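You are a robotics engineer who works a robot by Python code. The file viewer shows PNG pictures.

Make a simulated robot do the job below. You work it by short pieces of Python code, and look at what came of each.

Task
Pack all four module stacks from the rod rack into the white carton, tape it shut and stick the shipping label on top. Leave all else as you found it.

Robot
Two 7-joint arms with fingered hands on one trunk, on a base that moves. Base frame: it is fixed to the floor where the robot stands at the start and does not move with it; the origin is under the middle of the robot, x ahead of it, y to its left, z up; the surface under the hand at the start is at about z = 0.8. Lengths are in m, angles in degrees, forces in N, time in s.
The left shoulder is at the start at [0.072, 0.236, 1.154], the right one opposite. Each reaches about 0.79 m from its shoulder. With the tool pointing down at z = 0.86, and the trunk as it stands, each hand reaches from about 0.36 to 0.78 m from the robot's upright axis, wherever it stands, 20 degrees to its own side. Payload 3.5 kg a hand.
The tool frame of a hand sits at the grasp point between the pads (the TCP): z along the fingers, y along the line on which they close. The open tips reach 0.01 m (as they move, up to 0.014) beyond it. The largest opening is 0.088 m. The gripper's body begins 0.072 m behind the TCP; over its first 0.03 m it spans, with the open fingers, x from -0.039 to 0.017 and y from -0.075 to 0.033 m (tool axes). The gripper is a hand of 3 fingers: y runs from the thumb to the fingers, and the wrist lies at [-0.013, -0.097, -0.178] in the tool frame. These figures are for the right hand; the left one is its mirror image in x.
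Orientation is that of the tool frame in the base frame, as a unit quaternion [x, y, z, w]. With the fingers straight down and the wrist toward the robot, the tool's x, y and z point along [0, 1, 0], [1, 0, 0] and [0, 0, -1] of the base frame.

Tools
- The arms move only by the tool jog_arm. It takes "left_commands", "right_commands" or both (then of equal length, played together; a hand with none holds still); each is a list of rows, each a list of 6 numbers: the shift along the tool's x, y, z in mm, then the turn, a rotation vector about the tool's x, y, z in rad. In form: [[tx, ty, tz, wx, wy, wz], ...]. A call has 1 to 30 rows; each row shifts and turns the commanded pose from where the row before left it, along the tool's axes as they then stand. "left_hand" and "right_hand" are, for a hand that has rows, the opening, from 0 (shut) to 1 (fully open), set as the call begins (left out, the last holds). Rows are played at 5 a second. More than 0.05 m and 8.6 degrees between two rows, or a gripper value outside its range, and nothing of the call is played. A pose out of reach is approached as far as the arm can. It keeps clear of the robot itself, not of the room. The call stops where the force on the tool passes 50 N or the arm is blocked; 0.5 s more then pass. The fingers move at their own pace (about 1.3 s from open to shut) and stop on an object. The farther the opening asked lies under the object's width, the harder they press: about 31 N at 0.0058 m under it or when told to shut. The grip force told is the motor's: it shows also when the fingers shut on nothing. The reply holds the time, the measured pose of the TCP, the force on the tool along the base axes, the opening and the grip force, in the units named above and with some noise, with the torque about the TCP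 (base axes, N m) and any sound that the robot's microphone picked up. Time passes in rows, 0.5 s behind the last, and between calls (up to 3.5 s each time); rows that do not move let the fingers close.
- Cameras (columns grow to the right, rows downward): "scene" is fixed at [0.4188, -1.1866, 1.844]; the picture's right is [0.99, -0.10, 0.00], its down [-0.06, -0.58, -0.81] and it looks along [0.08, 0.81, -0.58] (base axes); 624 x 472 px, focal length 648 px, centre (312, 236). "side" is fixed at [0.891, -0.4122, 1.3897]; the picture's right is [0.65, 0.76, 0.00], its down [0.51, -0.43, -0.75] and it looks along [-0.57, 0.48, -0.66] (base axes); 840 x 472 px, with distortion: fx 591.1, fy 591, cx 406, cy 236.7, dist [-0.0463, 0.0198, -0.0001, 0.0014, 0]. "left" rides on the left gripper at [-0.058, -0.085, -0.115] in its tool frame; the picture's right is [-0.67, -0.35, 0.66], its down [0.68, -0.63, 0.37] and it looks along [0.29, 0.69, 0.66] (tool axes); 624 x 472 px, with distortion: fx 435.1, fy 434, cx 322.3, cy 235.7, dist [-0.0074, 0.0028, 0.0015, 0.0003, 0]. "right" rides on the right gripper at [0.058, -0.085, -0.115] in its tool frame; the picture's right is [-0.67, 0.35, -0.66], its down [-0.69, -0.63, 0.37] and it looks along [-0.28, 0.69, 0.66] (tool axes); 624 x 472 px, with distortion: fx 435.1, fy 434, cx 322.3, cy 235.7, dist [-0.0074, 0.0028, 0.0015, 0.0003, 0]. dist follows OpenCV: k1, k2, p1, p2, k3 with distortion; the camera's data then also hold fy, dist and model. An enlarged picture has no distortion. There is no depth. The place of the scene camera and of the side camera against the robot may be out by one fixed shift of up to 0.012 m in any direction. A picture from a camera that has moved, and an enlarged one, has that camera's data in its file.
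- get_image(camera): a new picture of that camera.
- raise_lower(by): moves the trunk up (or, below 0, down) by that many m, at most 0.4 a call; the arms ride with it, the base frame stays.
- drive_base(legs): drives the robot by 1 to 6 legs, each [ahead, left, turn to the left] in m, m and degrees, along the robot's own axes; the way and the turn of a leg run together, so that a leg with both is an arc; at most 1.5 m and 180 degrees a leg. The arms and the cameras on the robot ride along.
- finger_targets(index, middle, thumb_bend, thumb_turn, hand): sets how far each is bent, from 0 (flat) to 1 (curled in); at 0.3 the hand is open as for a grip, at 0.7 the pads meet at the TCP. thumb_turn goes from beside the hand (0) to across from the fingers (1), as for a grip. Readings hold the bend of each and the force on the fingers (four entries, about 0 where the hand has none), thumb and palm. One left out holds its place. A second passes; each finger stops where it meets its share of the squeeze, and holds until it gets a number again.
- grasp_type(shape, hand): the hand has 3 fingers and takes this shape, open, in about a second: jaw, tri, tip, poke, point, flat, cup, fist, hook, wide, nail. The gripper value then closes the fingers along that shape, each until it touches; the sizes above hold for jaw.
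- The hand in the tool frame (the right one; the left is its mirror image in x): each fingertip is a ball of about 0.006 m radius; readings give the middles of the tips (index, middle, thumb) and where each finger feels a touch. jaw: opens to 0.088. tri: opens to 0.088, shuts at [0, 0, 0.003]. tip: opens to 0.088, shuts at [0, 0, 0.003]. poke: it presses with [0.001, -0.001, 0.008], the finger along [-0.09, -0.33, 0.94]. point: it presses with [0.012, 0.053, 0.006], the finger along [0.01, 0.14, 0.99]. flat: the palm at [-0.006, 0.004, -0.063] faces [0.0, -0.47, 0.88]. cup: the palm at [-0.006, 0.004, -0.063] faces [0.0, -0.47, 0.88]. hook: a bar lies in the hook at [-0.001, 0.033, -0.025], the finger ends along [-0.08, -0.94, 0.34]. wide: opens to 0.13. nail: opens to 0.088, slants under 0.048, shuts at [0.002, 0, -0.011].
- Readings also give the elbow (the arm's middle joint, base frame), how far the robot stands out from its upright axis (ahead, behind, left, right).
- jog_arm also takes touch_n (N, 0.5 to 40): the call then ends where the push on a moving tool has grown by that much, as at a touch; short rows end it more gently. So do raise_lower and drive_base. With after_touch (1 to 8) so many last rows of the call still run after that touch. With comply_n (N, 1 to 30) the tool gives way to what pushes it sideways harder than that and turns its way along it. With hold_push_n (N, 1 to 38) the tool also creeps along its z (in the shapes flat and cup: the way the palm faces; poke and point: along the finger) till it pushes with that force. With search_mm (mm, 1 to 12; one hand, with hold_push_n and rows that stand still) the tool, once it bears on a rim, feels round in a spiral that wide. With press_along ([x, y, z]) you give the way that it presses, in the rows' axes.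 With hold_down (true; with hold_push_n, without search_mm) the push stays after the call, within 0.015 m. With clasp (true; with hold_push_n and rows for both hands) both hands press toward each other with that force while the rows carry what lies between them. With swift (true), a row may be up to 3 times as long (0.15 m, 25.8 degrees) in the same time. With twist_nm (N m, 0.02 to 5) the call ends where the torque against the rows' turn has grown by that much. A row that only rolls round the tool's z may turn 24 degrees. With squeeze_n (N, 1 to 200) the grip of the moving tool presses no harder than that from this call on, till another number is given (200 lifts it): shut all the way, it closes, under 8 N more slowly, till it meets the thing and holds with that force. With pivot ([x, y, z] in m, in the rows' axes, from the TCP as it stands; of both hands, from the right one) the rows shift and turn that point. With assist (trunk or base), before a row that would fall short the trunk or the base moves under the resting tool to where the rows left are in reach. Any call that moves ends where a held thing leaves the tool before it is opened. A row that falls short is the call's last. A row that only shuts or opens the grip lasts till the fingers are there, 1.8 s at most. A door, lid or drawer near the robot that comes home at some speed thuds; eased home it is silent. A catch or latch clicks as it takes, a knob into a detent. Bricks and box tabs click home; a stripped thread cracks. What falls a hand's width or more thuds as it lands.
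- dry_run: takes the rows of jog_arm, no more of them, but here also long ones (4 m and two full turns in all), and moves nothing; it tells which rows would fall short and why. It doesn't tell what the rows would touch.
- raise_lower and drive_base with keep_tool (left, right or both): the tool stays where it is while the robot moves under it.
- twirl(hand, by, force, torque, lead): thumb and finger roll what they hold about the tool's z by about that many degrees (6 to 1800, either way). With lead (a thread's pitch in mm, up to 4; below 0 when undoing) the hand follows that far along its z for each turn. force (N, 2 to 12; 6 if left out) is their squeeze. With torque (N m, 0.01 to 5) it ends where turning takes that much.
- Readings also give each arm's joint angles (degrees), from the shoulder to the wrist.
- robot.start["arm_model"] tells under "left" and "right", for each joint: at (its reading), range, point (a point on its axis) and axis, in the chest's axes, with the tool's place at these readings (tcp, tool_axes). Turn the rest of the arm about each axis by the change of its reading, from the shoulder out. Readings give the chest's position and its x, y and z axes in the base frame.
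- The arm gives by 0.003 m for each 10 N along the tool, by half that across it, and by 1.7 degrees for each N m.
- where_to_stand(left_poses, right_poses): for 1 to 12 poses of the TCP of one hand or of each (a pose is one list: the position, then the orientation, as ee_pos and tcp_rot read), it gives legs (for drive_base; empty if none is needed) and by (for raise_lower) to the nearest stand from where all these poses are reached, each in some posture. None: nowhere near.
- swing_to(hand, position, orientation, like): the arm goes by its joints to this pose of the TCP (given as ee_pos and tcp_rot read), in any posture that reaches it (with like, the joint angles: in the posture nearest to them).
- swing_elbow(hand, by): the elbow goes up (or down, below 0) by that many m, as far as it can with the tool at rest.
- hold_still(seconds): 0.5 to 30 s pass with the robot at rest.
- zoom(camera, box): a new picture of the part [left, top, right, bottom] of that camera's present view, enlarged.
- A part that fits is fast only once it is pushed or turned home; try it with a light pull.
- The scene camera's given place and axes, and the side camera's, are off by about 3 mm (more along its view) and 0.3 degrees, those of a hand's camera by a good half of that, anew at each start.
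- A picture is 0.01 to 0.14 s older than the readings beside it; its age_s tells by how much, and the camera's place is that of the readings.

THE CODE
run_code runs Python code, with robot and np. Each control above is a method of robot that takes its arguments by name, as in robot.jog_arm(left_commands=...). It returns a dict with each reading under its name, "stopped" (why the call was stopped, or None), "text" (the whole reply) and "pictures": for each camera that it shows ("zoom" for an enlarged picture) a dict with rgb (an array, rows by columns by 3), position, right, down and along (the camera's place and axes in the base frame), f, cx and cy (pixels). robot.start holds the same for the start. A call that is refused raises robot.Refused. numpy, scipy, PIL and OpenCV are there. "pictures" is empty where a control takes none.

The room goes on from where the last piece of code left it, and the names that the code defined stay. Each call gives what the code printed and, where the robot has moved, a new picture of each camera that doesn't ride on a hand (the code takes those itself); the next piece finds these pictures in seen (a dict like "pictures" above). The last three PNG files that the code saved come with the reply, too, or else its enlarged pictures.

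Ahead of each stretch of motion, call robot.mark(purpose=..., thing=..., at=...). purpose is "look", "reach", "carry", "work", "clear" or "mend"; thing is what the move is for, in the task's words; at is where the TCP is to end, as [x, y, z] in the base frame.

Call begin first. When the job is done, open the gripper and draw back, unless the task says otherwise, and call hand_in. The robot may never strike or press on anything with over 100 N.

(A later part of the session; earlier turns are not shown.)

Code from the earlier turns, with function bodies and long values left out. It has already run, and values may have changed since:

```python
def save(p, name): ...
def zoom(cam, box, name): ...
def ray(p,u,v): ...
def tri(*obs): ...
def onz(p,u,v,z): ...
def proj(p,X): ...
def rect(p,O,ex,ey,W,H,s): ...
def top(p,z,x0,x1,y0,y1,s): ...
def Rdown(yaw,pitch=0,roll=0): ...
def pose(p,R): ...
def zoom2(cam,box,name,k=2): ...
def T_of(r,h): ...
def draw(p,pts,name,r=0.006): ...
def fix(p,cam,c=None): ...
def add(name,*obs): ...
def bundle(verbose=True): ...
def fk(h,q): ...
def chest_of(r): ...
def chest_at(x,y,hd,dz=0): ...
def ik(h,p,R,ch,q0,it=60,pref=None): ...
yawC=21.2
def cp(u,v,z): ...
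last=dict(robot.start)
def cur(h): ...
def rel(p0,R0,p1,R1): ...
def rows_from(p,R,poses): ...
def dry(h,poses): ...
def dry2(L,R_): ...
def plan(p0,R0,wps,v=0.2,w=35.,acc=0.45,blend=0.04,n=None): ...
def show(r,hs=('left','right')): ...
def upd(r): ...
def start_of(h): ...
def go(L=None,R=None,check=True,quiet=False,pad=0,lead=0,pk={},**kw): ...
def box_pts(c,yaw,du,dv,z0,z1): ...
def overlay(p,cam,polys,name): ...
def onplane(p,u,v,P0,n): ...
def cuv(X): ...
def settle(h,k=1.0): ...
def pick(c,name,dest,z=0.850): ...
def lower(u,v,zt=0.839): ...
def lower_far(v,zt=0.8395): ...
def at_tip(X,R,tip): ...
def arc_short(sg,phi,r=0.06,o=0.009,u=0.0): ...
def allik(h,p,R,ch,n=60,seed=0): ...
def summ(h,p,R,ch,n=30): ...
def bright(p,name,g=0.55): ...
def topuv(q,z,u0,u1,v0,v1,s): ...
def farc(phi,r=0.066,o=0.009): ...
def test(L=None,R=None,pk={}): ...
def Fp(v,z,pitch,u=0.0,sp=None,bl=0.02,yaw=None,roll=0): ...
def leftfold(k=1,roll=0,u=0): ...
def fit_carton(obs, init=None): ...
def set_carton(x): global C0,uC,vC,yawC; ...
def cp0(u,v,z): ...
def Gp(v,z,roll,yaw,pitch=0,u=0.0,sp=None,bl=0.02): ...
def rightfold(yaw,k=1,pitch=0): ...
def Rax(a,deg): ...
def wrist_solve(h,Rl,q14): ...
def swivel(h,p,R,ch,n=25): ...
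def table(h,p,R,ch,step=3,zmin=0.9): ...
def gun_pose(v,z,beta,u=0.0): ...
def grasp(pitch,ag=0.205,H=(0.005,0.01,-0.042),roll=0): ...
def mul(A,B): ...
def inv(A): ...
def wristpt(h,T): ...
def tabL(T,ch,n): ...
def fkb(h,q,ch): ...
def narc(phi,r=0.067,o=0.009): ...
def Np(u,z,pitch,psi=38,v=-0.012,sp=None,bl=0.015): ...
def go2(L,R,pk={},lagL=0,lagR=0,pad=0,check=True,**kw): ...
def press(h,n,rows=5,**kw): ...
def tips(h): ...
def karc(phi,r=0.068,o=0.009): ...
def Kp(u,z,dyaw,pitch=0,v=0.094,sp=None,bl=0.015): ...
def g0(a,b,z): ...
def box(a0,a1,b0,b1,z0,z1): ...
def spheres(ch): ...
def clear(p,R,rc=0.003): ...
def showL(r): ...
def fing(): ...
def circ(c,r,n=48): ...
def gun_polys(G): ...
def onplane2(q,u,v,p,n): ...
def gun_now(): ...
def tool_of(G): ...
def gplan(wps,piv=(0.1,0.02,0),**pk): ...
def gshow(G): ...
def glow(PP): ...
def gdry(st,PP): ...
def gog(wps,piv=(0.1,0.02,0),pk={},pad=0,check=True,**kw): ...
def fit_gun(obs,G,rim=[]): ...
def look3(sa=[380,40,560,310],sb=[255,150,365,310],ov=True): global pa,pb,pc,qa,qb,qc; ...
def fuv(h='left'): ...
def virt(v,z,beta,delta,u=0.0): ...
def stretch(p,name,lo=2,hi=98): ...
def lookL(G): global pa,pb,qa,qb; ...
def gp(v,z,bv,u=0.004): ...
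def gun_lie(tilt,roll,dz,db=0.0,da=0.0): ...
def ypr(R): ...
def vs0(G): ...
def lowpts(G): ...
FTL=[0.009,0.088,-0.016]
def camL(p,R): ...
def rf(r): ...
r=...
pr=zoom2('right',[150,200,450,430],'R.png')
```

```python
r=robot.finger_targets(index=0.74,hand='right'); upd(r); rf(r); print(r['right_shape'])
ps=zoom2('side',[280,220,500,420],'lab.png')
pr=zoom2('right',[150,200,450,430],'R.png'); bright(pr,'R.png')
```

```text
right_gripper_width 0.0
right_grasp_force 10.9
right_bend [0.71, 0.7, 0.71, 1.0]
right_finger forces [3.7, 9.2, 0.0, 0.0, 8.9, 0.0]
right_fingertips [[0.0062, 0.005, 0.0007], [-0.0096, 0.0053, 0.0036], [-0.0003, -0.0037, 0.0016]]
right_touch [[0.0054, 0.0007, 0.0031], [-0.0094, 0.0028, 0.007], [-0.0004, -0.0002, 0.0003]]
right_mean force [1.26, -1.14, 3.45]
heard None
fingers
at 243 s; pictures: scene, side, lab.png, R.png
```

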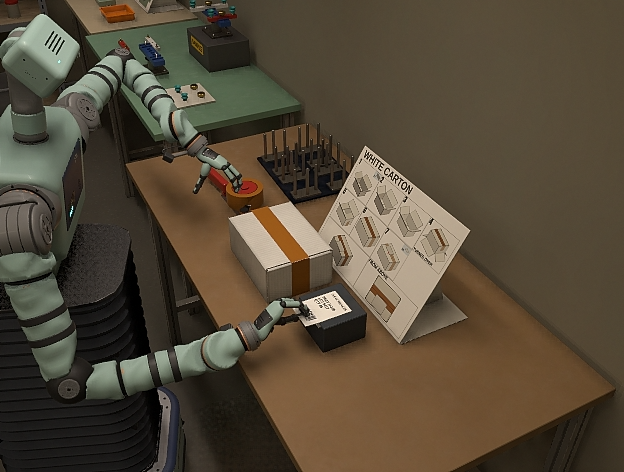

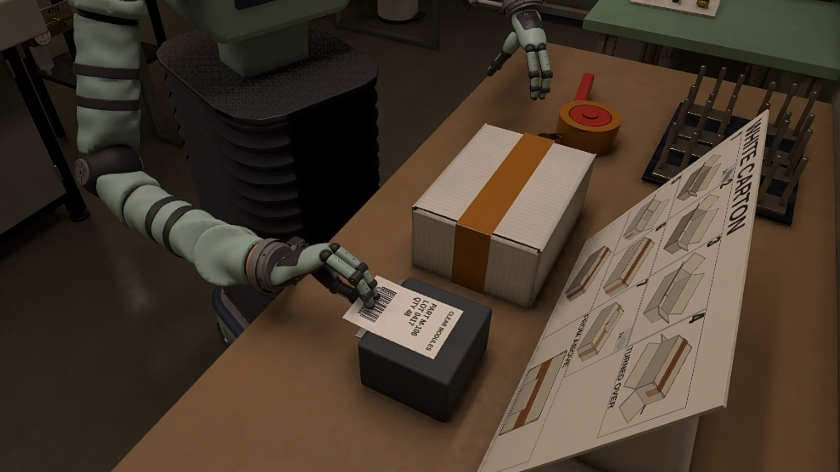

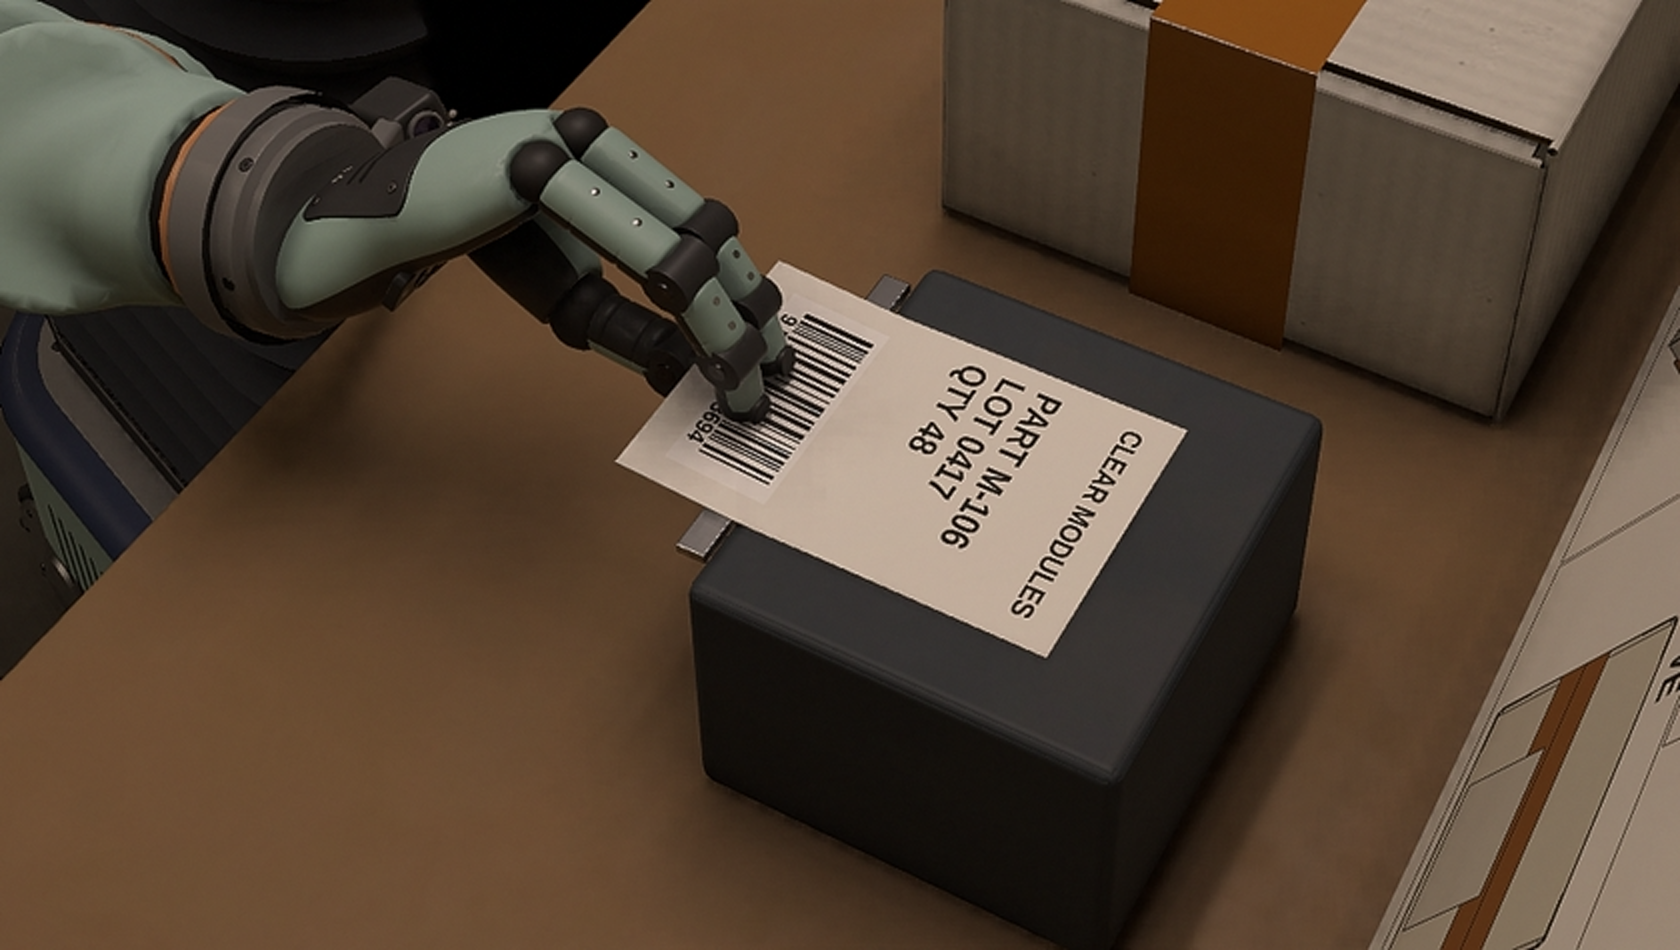

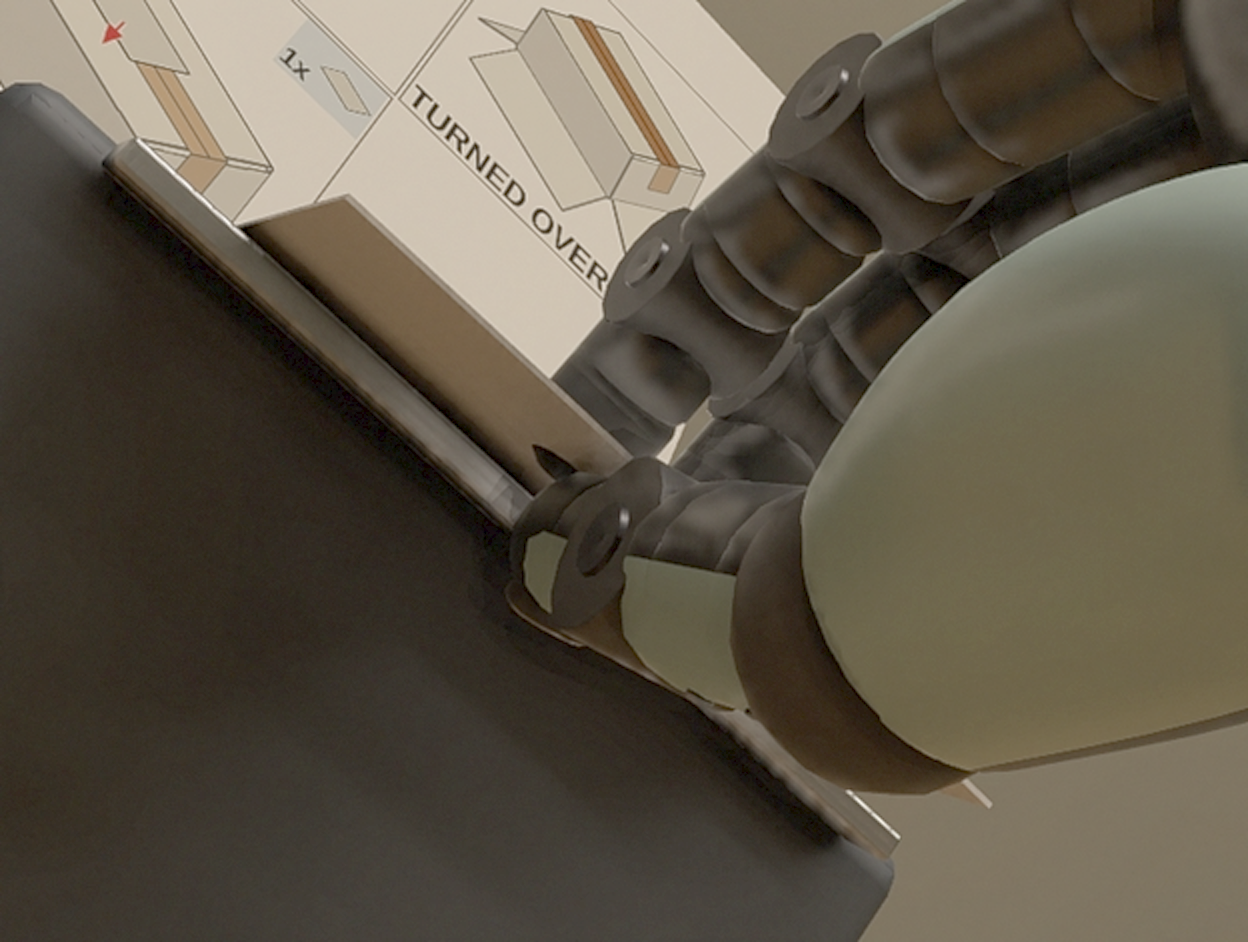

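```python
robot.mark(purpose='work',thing='shipping label',at=[float(x) for x in cp(-0.022,-0.2637,0.965)])
settle('right')
W=[(cp(-0.0607,-0.2637,0.8865),Rdown(yawC+1.2,-64),0.025,0.004),(cp(-0.047,-0.2637,0.914),Rdown(yawC+1.2,-61),0.025)]
r=go(R=W,pk=dict(v=0.025,w=15),touch_n=10)
rf(last); print(cuv(cur('right')[0]))
ps=zoom2('side',[280,200,500,400],'lab.png')
pr=zoom2('right',[0,150,450,472],'R.png'); bright(pr,'R.png')
pc=zoom2('scene',[240,260,375,360],'sc.png')
```

```text
t 244.9 stopped: None
right [0.5285, -0.1368, 0.9117] [0.488, 0.715, 0.41, 0.287] F [0.1, -0.1, -0.1] M [0.0, -0.01, 0.0] w 0.0 g 10.4 q [18.1, 32.7, -15.0, 98.9, -16.4, -2.9, 51.4] el [0.0726, -0.3202, 0.8988]
  | ["right joints allow a turn about the tool's z of: [50.0, -250.0]"]
right_gripper_width 0.0
right_grasp_force 10.4
right_bend [0.72, 0.72, 0.7, 1.0]
right_finger forces [4.2, 6.2, 0.1, 0.0, 10.3, 0.0]
right_fingertips [[0.0051, 0.0032, 0.0009], [-0.0057, 0.0021, 0.0013], [-0.0011, -0.0056, 0.0019]]
right_touch [[0.0052, -0.0014, 0.0011], [-0.0057, -0.0013, 0.0017], [-0.0011, -0.0026, 0.0016]]
right_mean force [1.26, -1.14, 3.45]
heard snap
[-0.0453 -0.2618  0.9117]
at 245 s; pictures: scene, side, lab.png, R.png, sc.png
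```

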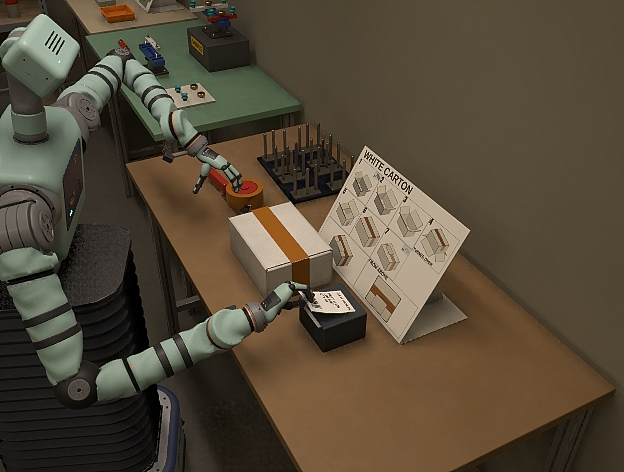

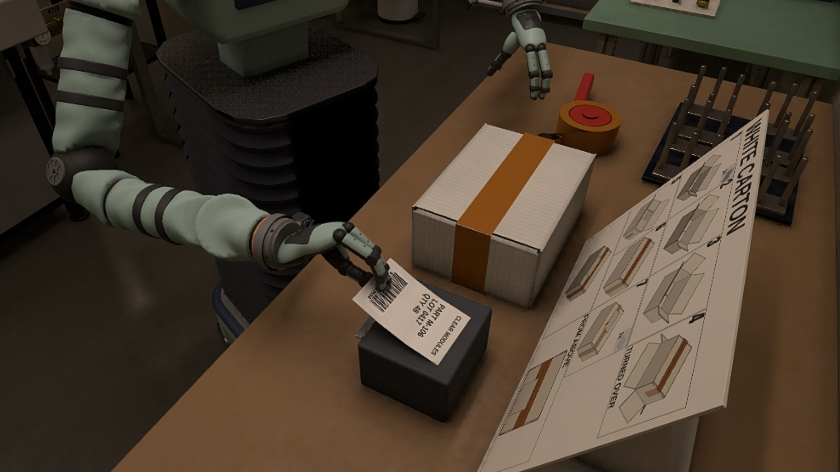

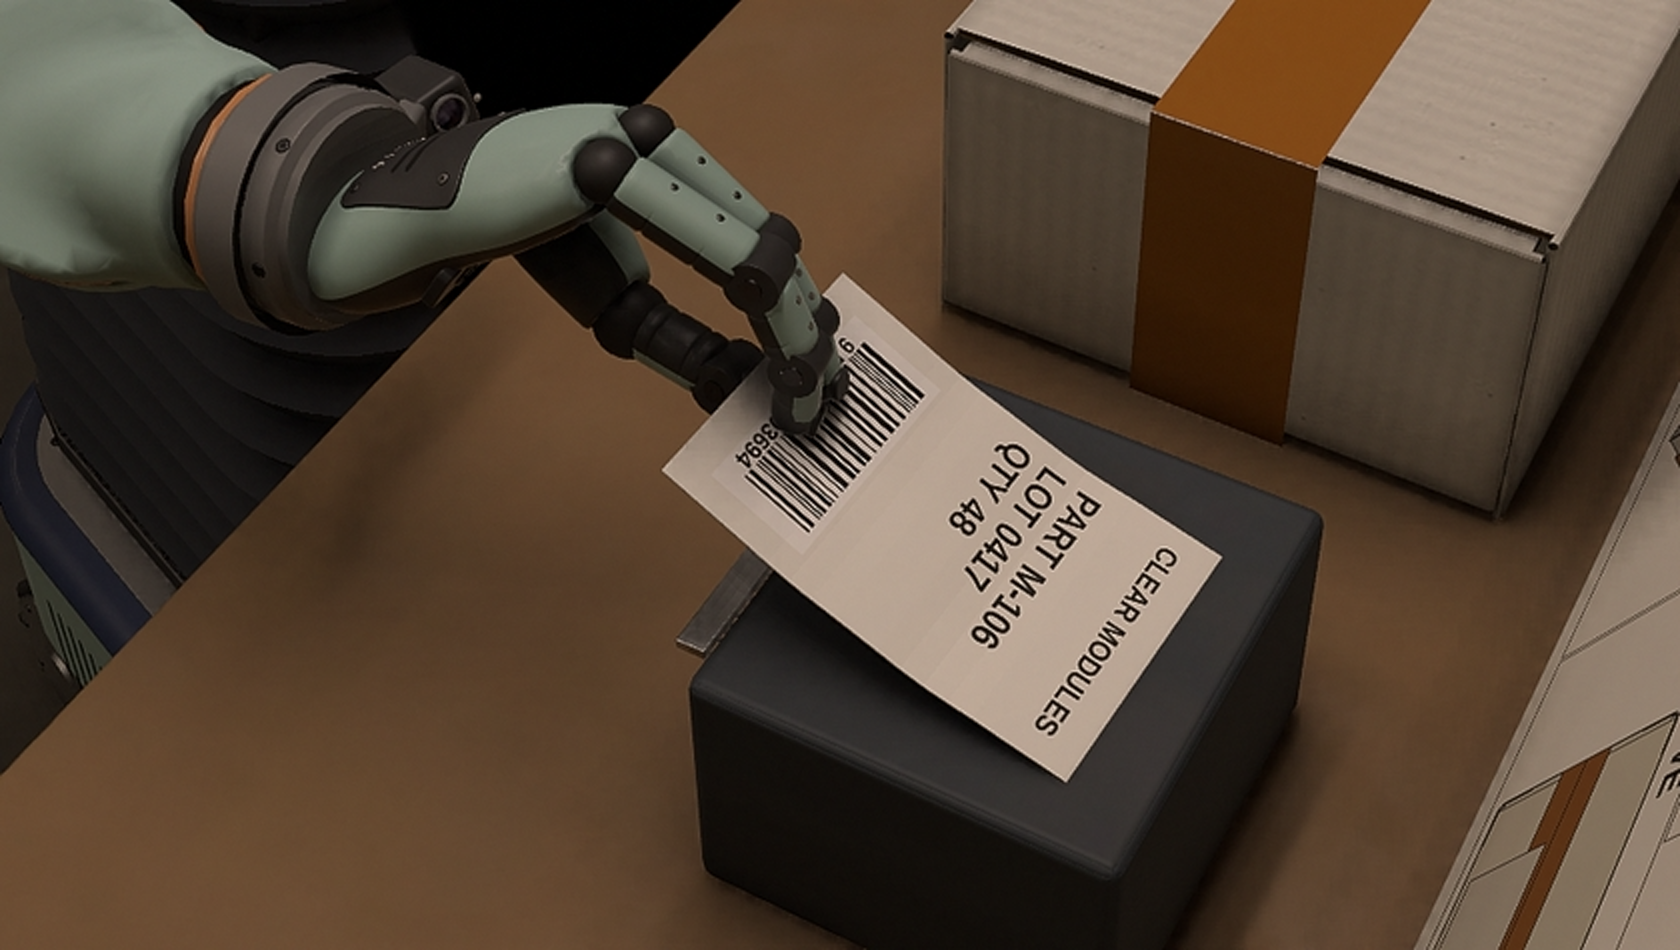

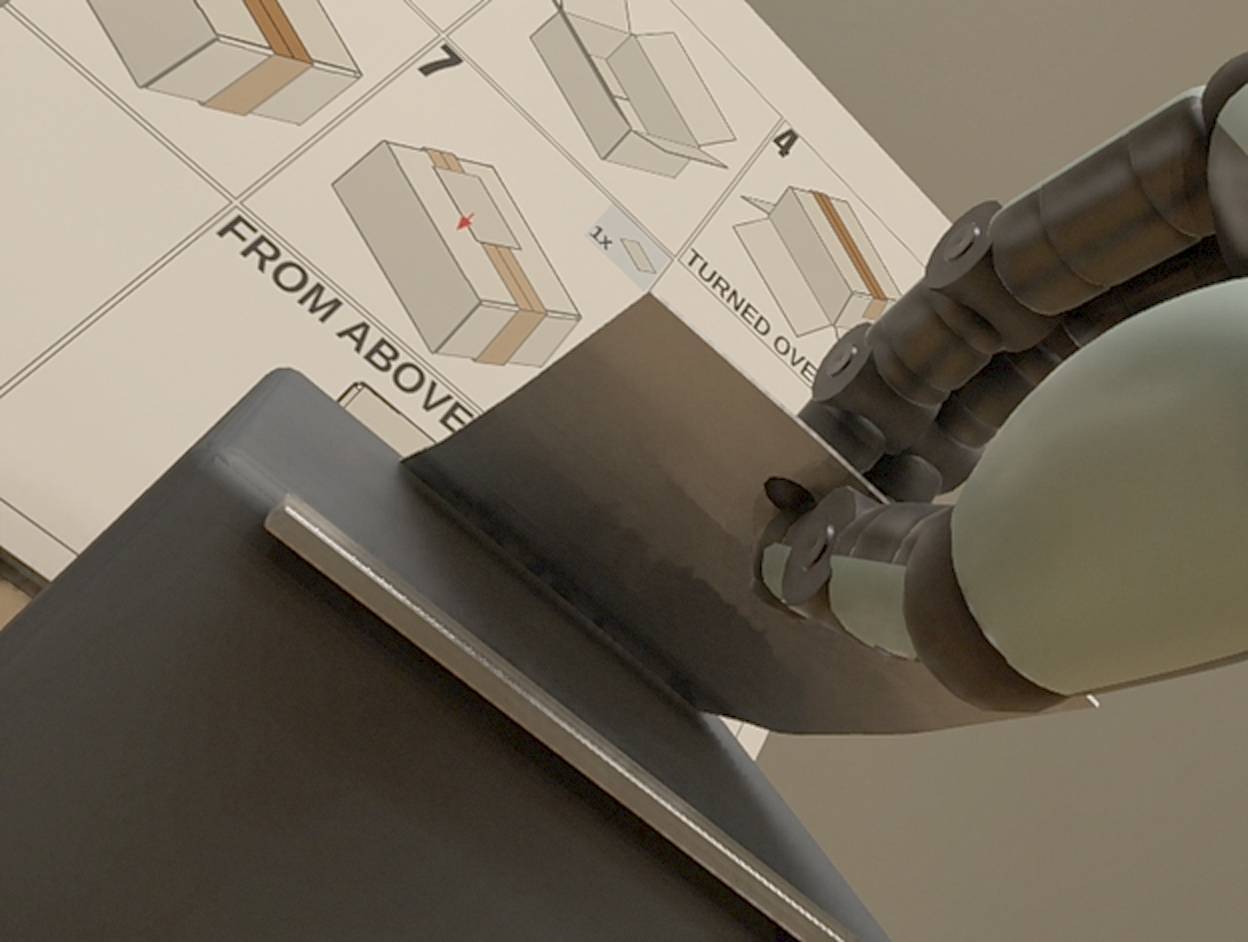

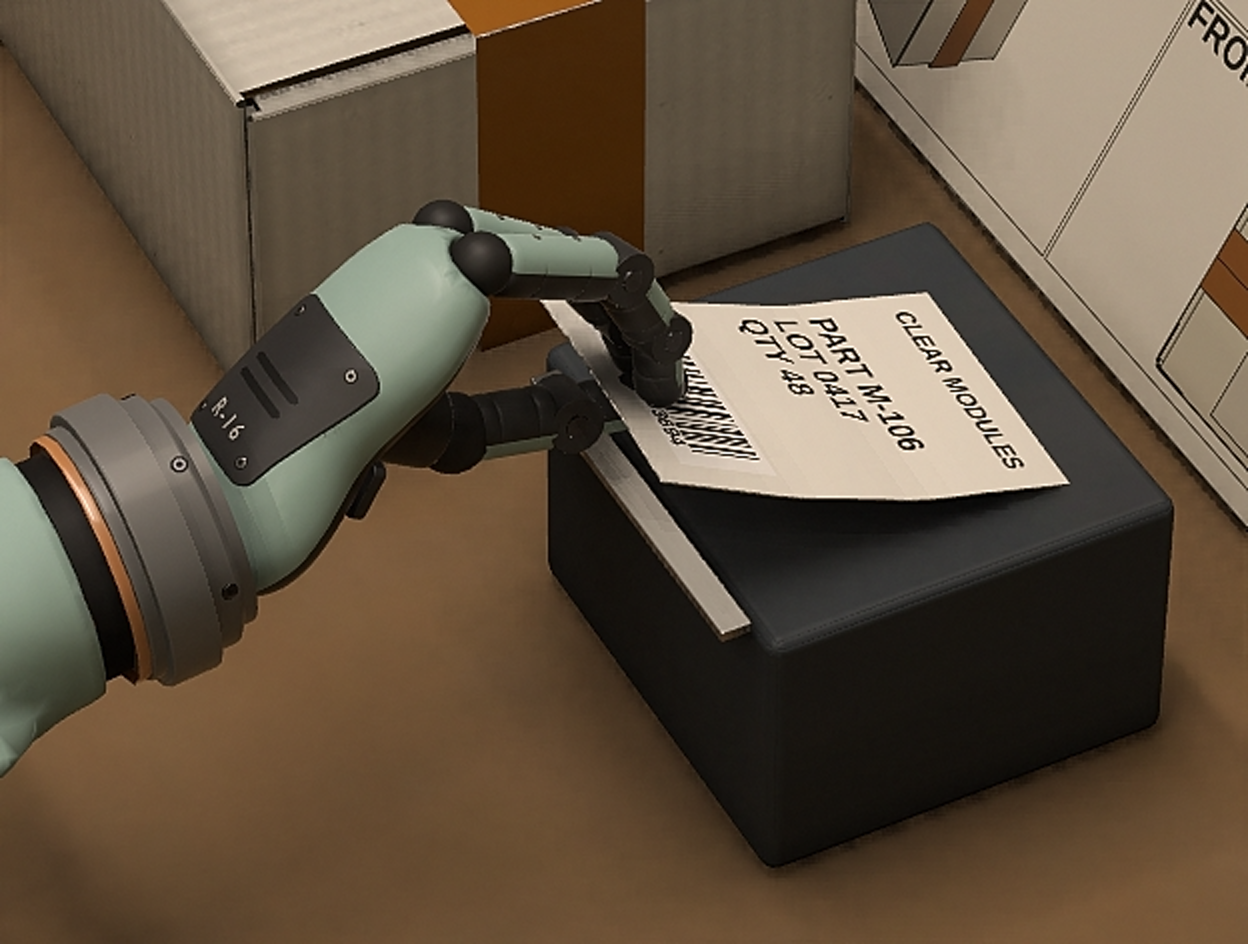

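```python
qs=fix(ps,'side'); qc=fix(pc,'scene')
p0,R0=cur('right')
LAB={}
for nm,a,b in [('nl',(844,273),(541,300)),('nr',(662,469),(661,481)),('fl',(1223,557),(928,293)),('fr',(1067,782),(1069,484)),('h1r',(790,581),(797,497)),('h2r',(922,686),(928,500))]:
    X,e=tri((qs,*a),(qc,*b)); LAB[nm]=X
    print(nm,cuv(X),e,'tool',np.round(R0.T@(X-p0),4))
print(ypr(R0))
# thumb joints / hand underside
for nm,a,b in [('thumb ip',(712,385),(578,425)),('thumb mcp',(620,325),(455,435))]:
    X,e=tri((qs,*a),(qc,*b)); print(nm,cuv(X),e,'tool',np.round(R0.T@(X-p0),4))
```

```text
nl [-0.0568 -0.2268  0.915 ] [0.0024 0.0024] tool [ 0.0351 -0.0023 -0.0113]
nr [-0.0605 -0.3     0.916 ] [0.0002 0.0002] tool [-0.038  -0.0044 -0.0156]
fl [ 0.0484 -0.2285  0.876 ] [0.0002 0.0002] tool [0.0323 0.0163 0.0993]
fr [ 0.0455 -0.3038  0.8755] [0.0002 0.0002] tool [-0.043   0.0132  0.0965]
h1r [-0.0264 -0.3016  0.8988] [0.0003 0.0003] tool [-0.04   -0.0024  0.0226]
h2r [ 0.0081 -0.3024  0.8842] [0.0001 0.0001] tool [-0.0411  0.0022  0.0597]
[ 22.1 -60.1  -1.2]
thumb ip [-0.067  -0.2695  0.9118] [0.0007 0.0007] tool [-0.0074 -0.0109 -0.0189]
thumb mcp [-0.0955 -0.2648  0.915 ] [0.0004 0.0004] tool [-0.0024 -0.0222 -0.0451]
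at 245 s; pictures: none, as the robot has not moved
```

```python
settle('right'); settle('left')
hov=(cp(-0.047,-0.027,0.980),Rdown(yawC+93,-61))
WR=[(cp(-0.048,-0.252,0.965),Rdown(yawC+6,-63),0.12,0.03),(cp(-0.05,-0.15,0.995),Rdown(yawC+52,-63),0.16,0.05),(hov[0],hov[1],0.14)]
hovL=at_tip(cp(-0.046,0.088,0.945),Rdown(yawC-45,-21),FTL)
WL=[(hovL[0],hovL[1],0.06)]
print(cuv(hovL[0]))
print(test(R=WR,pk=dict(v=0.16,w=34)),test(L=WL,pk=dict(v=0.16,w=34)))
robot.mark(purpose='carry',thing='shipping label',at=[float(x) for x in cp(-0.044,-0.0385,0.922)])
r=robot.grasp_type(shape='flat',hand='left'); upd(r)
r=go2(WL,WR,pk=dict(v=0.16,w=34),lagL=5)
rf(last); print(cuv(cur('right')[0]),ypr(cur('right')[1]),tips('left'))
ps=zoom2('side',[370,80,630,300],'lab.png')
pl=zoom2('left',[0,0,624,472],'L.png')
pc=zoom2('scene',[200,180,350,300],'sc.png')
```

```text
[-0.1064  0.1357  0.8985]
(17, ['every row is in reach']) (9, ['every row is in reach'])
t 249.8 stopped: None
left [0.3339, 0.2151, 0.8987] [0.827, 0.531, 0.1, 0.156] F [-1.3, 0.5, -0.2] M [0.01, 0.0, 0.01] w 0.0 g 0.1 q [31.7, 65.6, -49.2, 144.0, 27.1, -71.4, 84.4] el [0.1049, 0.5638, 1.0284]
right [0.4472, 0.083, 0.9786] [-0.165, 0.848, 0.492, -0.109] F [0.1, -0.1, -0.3] M [-0.02, 0.02, -0.02] w 0.0 g 10.0 q [73.1, 27.3, -65.2, 44.3, -38.6, 102.0, 45.7] el [0.2853, -0.213, 1.0549]
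  | ["left joints allow a turn about the tool's z of: [50.0, -70.0]", "right joints allow a turn about the tool's z of: [130.0, -10.0]"]
right_gripper_width 0.0
right_grasp_force 10.0
right_bend [0.72, 0.72, 0.7, 1.0]
right_finger forces [4.0, 6.3, 0.1, 0.1, 9.8, 0.1]
right_fingertips [[0.0051, 0.0032, 0.0009], [-0.0057, 0.0021, 0.0013], [-0.0011, -0.0056, 0.0019]]
right_touch [[0.005, 0.0005, 0.0005], [-0.0066, -0.0008, 0.0022], [-0.001, -0.0019, 0.0024]]
right_mean force [1.26, -1.14, 3.45]
heard snap
[-0.0457 -0.0274  0.9786] [110.5 -60.5   2.6] [[-0.0647  0.0802  0.9496]
 [-0.0448  0.088   0.9463]
 [-0.1086  0.0905  0.9535]]
at 250 s; pictures: scene, side, lab.png, L.png, sc.png
```

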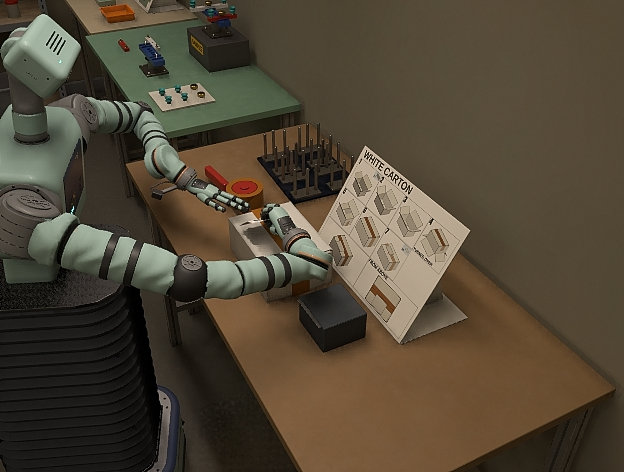

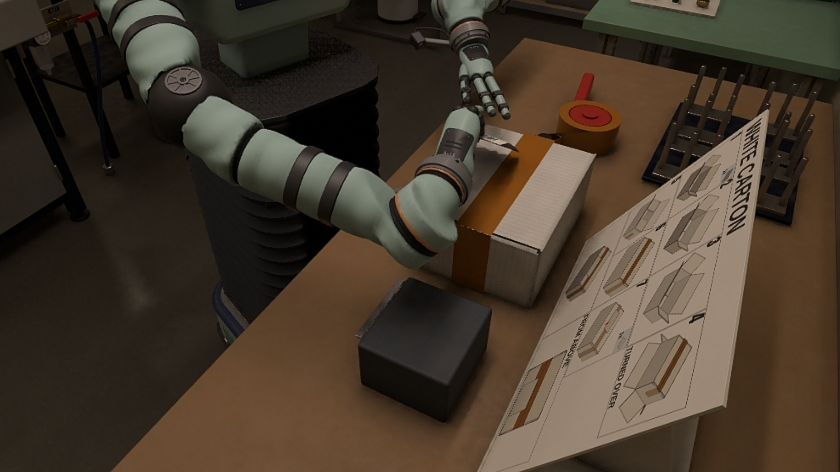

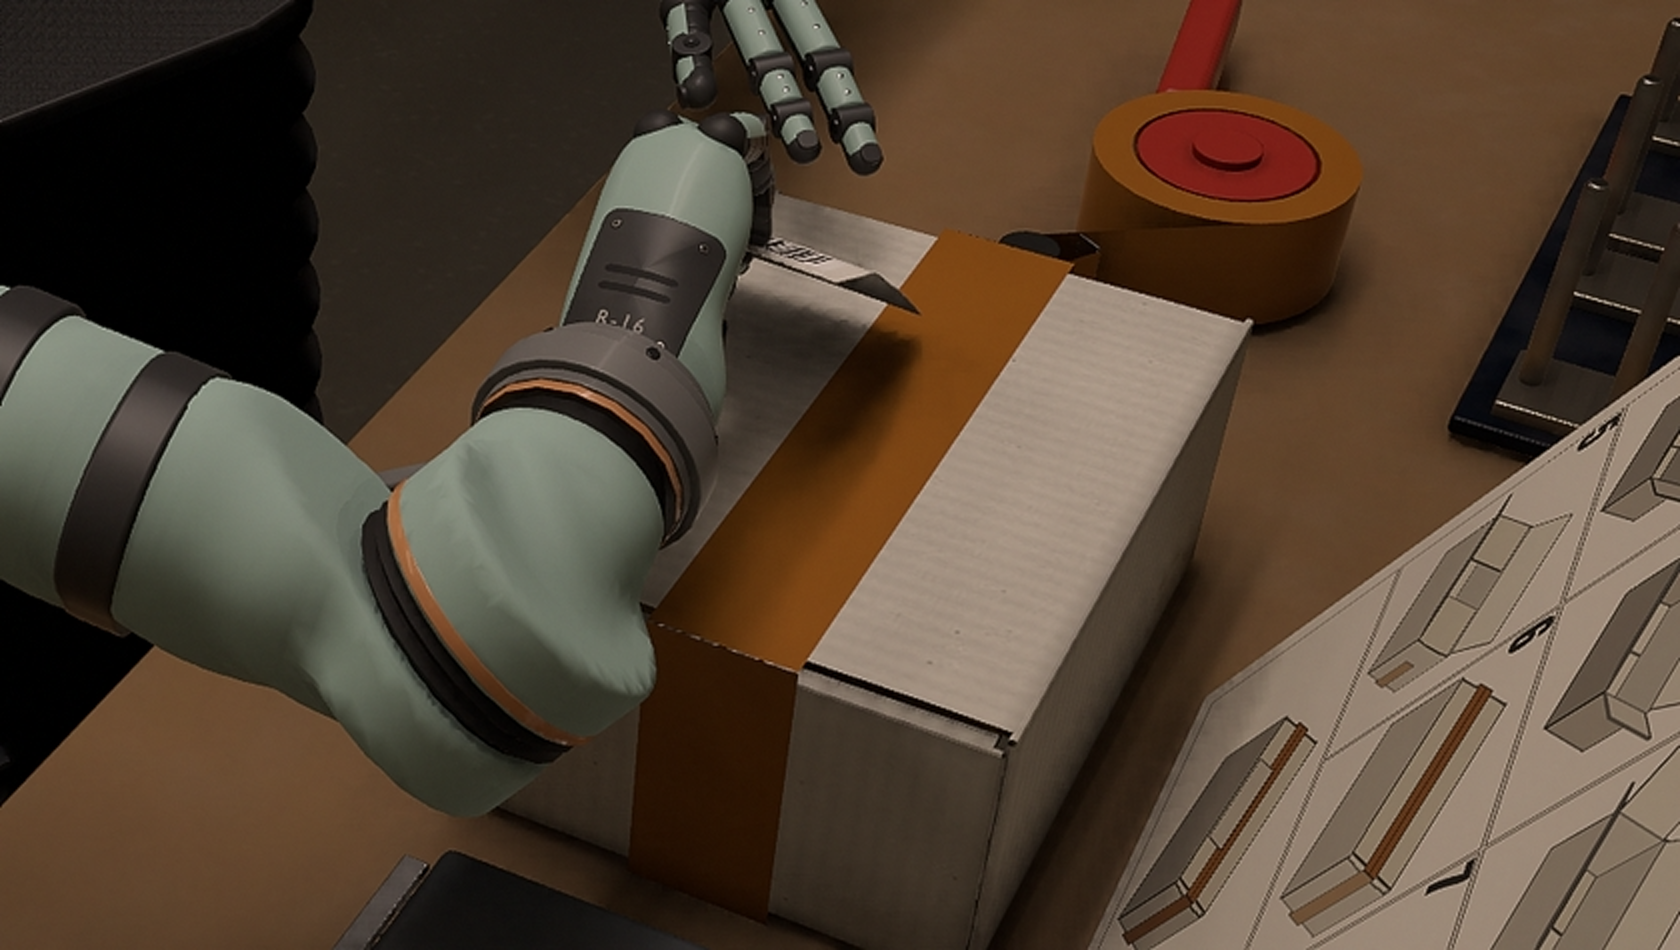

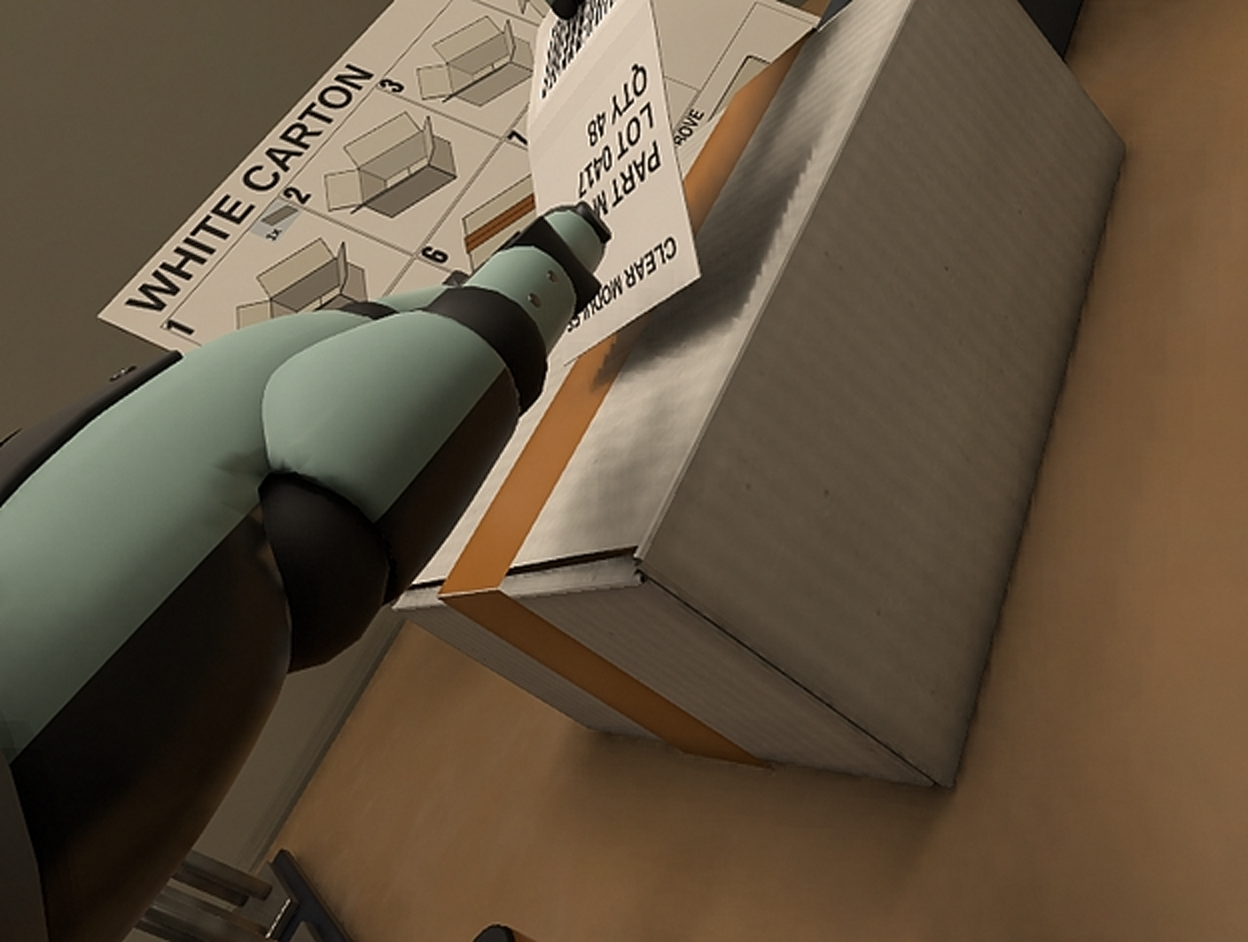

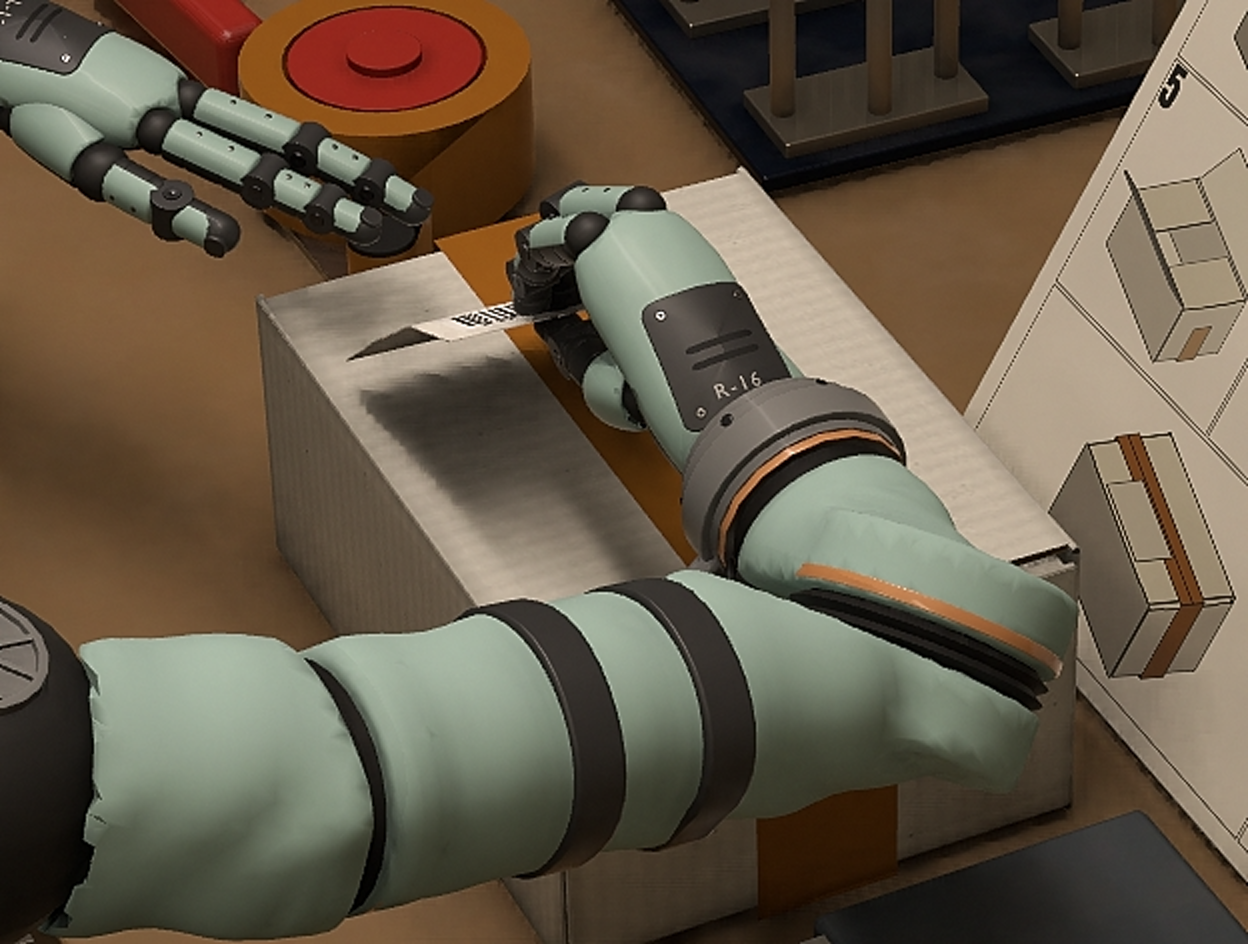

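```python
last.pop('heard',None)
qs=fix(ps,'side'); qc=fix(pc,'scene'); ql=fix(pl,'left')
p0,R0=cur('right')
def T(nm,*obs):
    X,e=tri(*obs); print(nm,cuv(X),e,'tool',np.round(R0.T@(X-p0),4)); return X
FL=T('far-left',(qc,347,360),(ql,700,277))
FR=T('far-right',(qs,921,315),(ql,565,364))
T('cart NL',(qc,258,297),(ql,638,556))
T('cart FL',(qc,741,168),(qs,1251,321))
T('cart FR',(qc,1078,549),(qs,1013,743))
for z in [0.98,0.984,0.988]:
    print(z,'nl',cuv(onz(qc,434,337,z)),'nr',cuv(onz(qs,840,283,z)))
for z in [0.96,0.965]:
    print(z,'h1l',cuv(onz(qc,408,326,z)),'h1r',cuv(onz(qs,876,273,z)))
for px in [(300,385),(400,510),(470,600)]: print('edge',cuv(onz(qc,*px,0.905)))
print([j['range'] for j in robot.start['arm_model']['right']['joints']] if 'joints' in robot.start['arm_model']['right'] else robot.start['arm_model']['right'])
pr=zoom2('right',[0,0,624,472],'R.png'); bright(pr,'R.png')
```

```text
far-left [-0.0828  0.055   0.9183] [0.0005 0.0005] tool [ 0.032  -0.0117  0.1032]
far-right [-0.0088  0.0536  0.9153] [0.0001 0.0001] tool [-0.042  -0.0153  0.0998]
cart NL [-0.0885  0.1224  0.9033] [0.0003 0.0003] tool [0.0343 0.0084 0.1694]
cart FL [0.085  0.1219 0.9045] [0.0002 0.0002] tool [-0.1389  0.0088  0.1597]
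cart FR [ 0.0865 -0.1184  0.9049] [0.0001 0.0001] tool [-0.1297 -0.1093 -0.0494]
0.98 nl [-0.0838 -0.0292  0.98  ] nr [-0.0068 -0.0388  0.98  ]
0.984 nl [-0.0858 -0.0346  0.984 ] nr [-0.0047 -0.0448  0.984 ]
0.988 nl [-0.0878 -0.0401  0.988 ] nr [-0.0027 -0.0508  0.988 ]
0.96 h1l [-0.0786  0.0073  0.96  ] h1r [-0.0095  0.002   0.96  ]
0.965 h1l [-0.0811  0.0003  0.965 ] h1r [-0.007  -0.0057  0.965 ]
edge [-0.0945  0.0676  0.905 ]
edge [-0.0909 -0.0086  0.905 ]
edge [-0.089  -0.0602  0.905 ]
{'at': [99.41, 66.89, -70.05, 127.24, -142.26, 102.26, -127.41], 'range': [[-66.0, 170.0], [-23.0, 147.0], [-147.0, 147.0], [2.0, 144.0], [-164.0, 164.0], [-164.0, 164.0], [-172.0, 172.0]], 'point': [[0.0362, -0.1732, 0.0008], [0.0558, -0.2337, 0.023], [0.1133, -0.2967, 0.0527], [0.2664, -0.4231, 0.1293], [0.3045, -0.3359, 0.1418], [0.3302, -0.1433, 0.1428], [0.3694, -0.1432, 0.1041]], 'axis': [[-0.0009, -0.9554, 0.2954], [0.1666, -0.2914, -0.942], [0.6371, -0.6974, 0.3284], [-0.4134, 0.0505, 0.9092], [0.1323, 0.9912, 0.0051], [-0.1282, 0.5261, -0.8407], [0.7111, 0.0004, -0.7031]], 'slides': [False, False, False, False, False, False, False], 'tcp': [0.4518, -0.1305, -0.0192], 'tool_axes': [[-0.0005, 1.0, 0.0001], [0.9895, 0.0005, 0.1447], [0.1447, 0.0002, -0.9895]]}
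at 250 s; pictures: R.png
```

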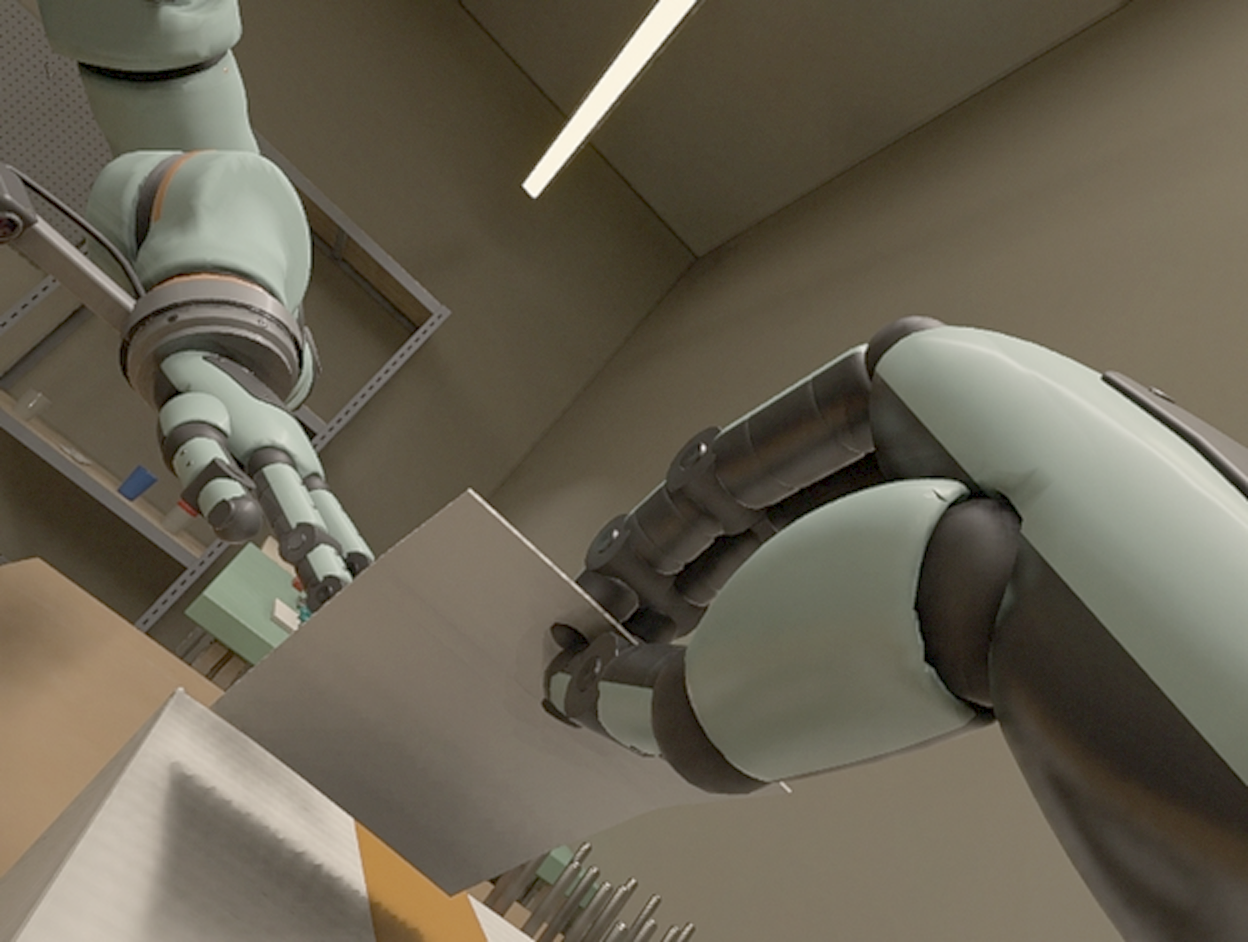

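```python
wr=p0+R0@np.array([-0.013,-0.097,-0.178]); print('wrist',cuv(wr),proj(qs,wr),proj(qc,wr))
print('px per m side',qs['f']/np.dot(wr-qs['position'],qs['along']),'scene',qc['f']/np.dot(wr-qc['position'],qc['along']))
T('low',(qs,480,817),(qc,1015,785))
T('low2',(qs,585,742),(qc,1062,675))
qr=fix(pr,'right')
T('nl',(qr,470,490),(qc,434,337)); T('nr',(qr,790,793),(qs,840,283)); T('fr',(qr,451,895),(qs,921,315))
def Rr(p): return Rdown(yawC+90.3,p,0.3)
WR=[(cp(-0.0445,-0.0255,0.967),Rr(-60),0.04,0.004),(cp(-0.0445,-0.033,0.952),Rr(-58),0.04,0.004),(cp(-0.0445,-0.0385,0.931),Rr(-55),0.03)]
pe,Re=WR[-1][:2]; print('wrist end',cuv(pe+Re@np.array([-0.013,-0.097,-0.178])))
settle('right'); settle('left')
print(test(R=WR,pk=dict(v=0.05,w=15)))
for hd in [-45,-35,-25]:
    a=at_tip(cp(-0.038,0.042,0.925),Rdown(yawC+hd,-21),FTL); b=at_tip(cp(-0.038,0.042,0.909),Rdown(yawC+hd,-21),FTL); c=at_tip(cp(-0.038,-0.045,0.909),Rdown(yawC+hd,-21),FTL)
    print(hd,test(L=[(a[0],a[1],0.08,0),(b[0],b[1],0.08,0),(c[0],c[1],0.08)],pk=dict(v=0.1,w=20)))
```

```text
wrist [-0.0236 -0.2293  0.9815] [[474.1121 630.906 ]] [[917.343  651.6499]]
px per m side 4106.959505097027 scene 3680.625842987157
low [-0.007  -0.2558  0.9485] [0.0002 0.0002] tool [-0.0291 -0.1389 -0.1856]
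low2 [ 0.0136 -0.2427  0.9711] [0.001 0.001] tool [-0.0498 -0.1127 -0.1863]
nl [-0.0834 -0.0324  0.9826] [0.0016 0.0016] tool [ 0.0379  0.0011 -0.0044]
nr [-0.0067 -0.0386  0.9795] [0.0003 0.0003] tool [-0.0385 -0.0048 -0.0121]
fr [-0.0083  0.0527  0.9156] [0.0003 0.0003] tool [-0.0424 -0.0154  0.0988]
wrist end [-0.0295 -0.2398  0.9536]
(8, ['every row is in reach'])
-45 (11, ['every row is in reach'])
-35 (12, ['every row is in reach'])
-25 (15, ['every row is in reach'])
at 250 s; pictures: scene, side
```

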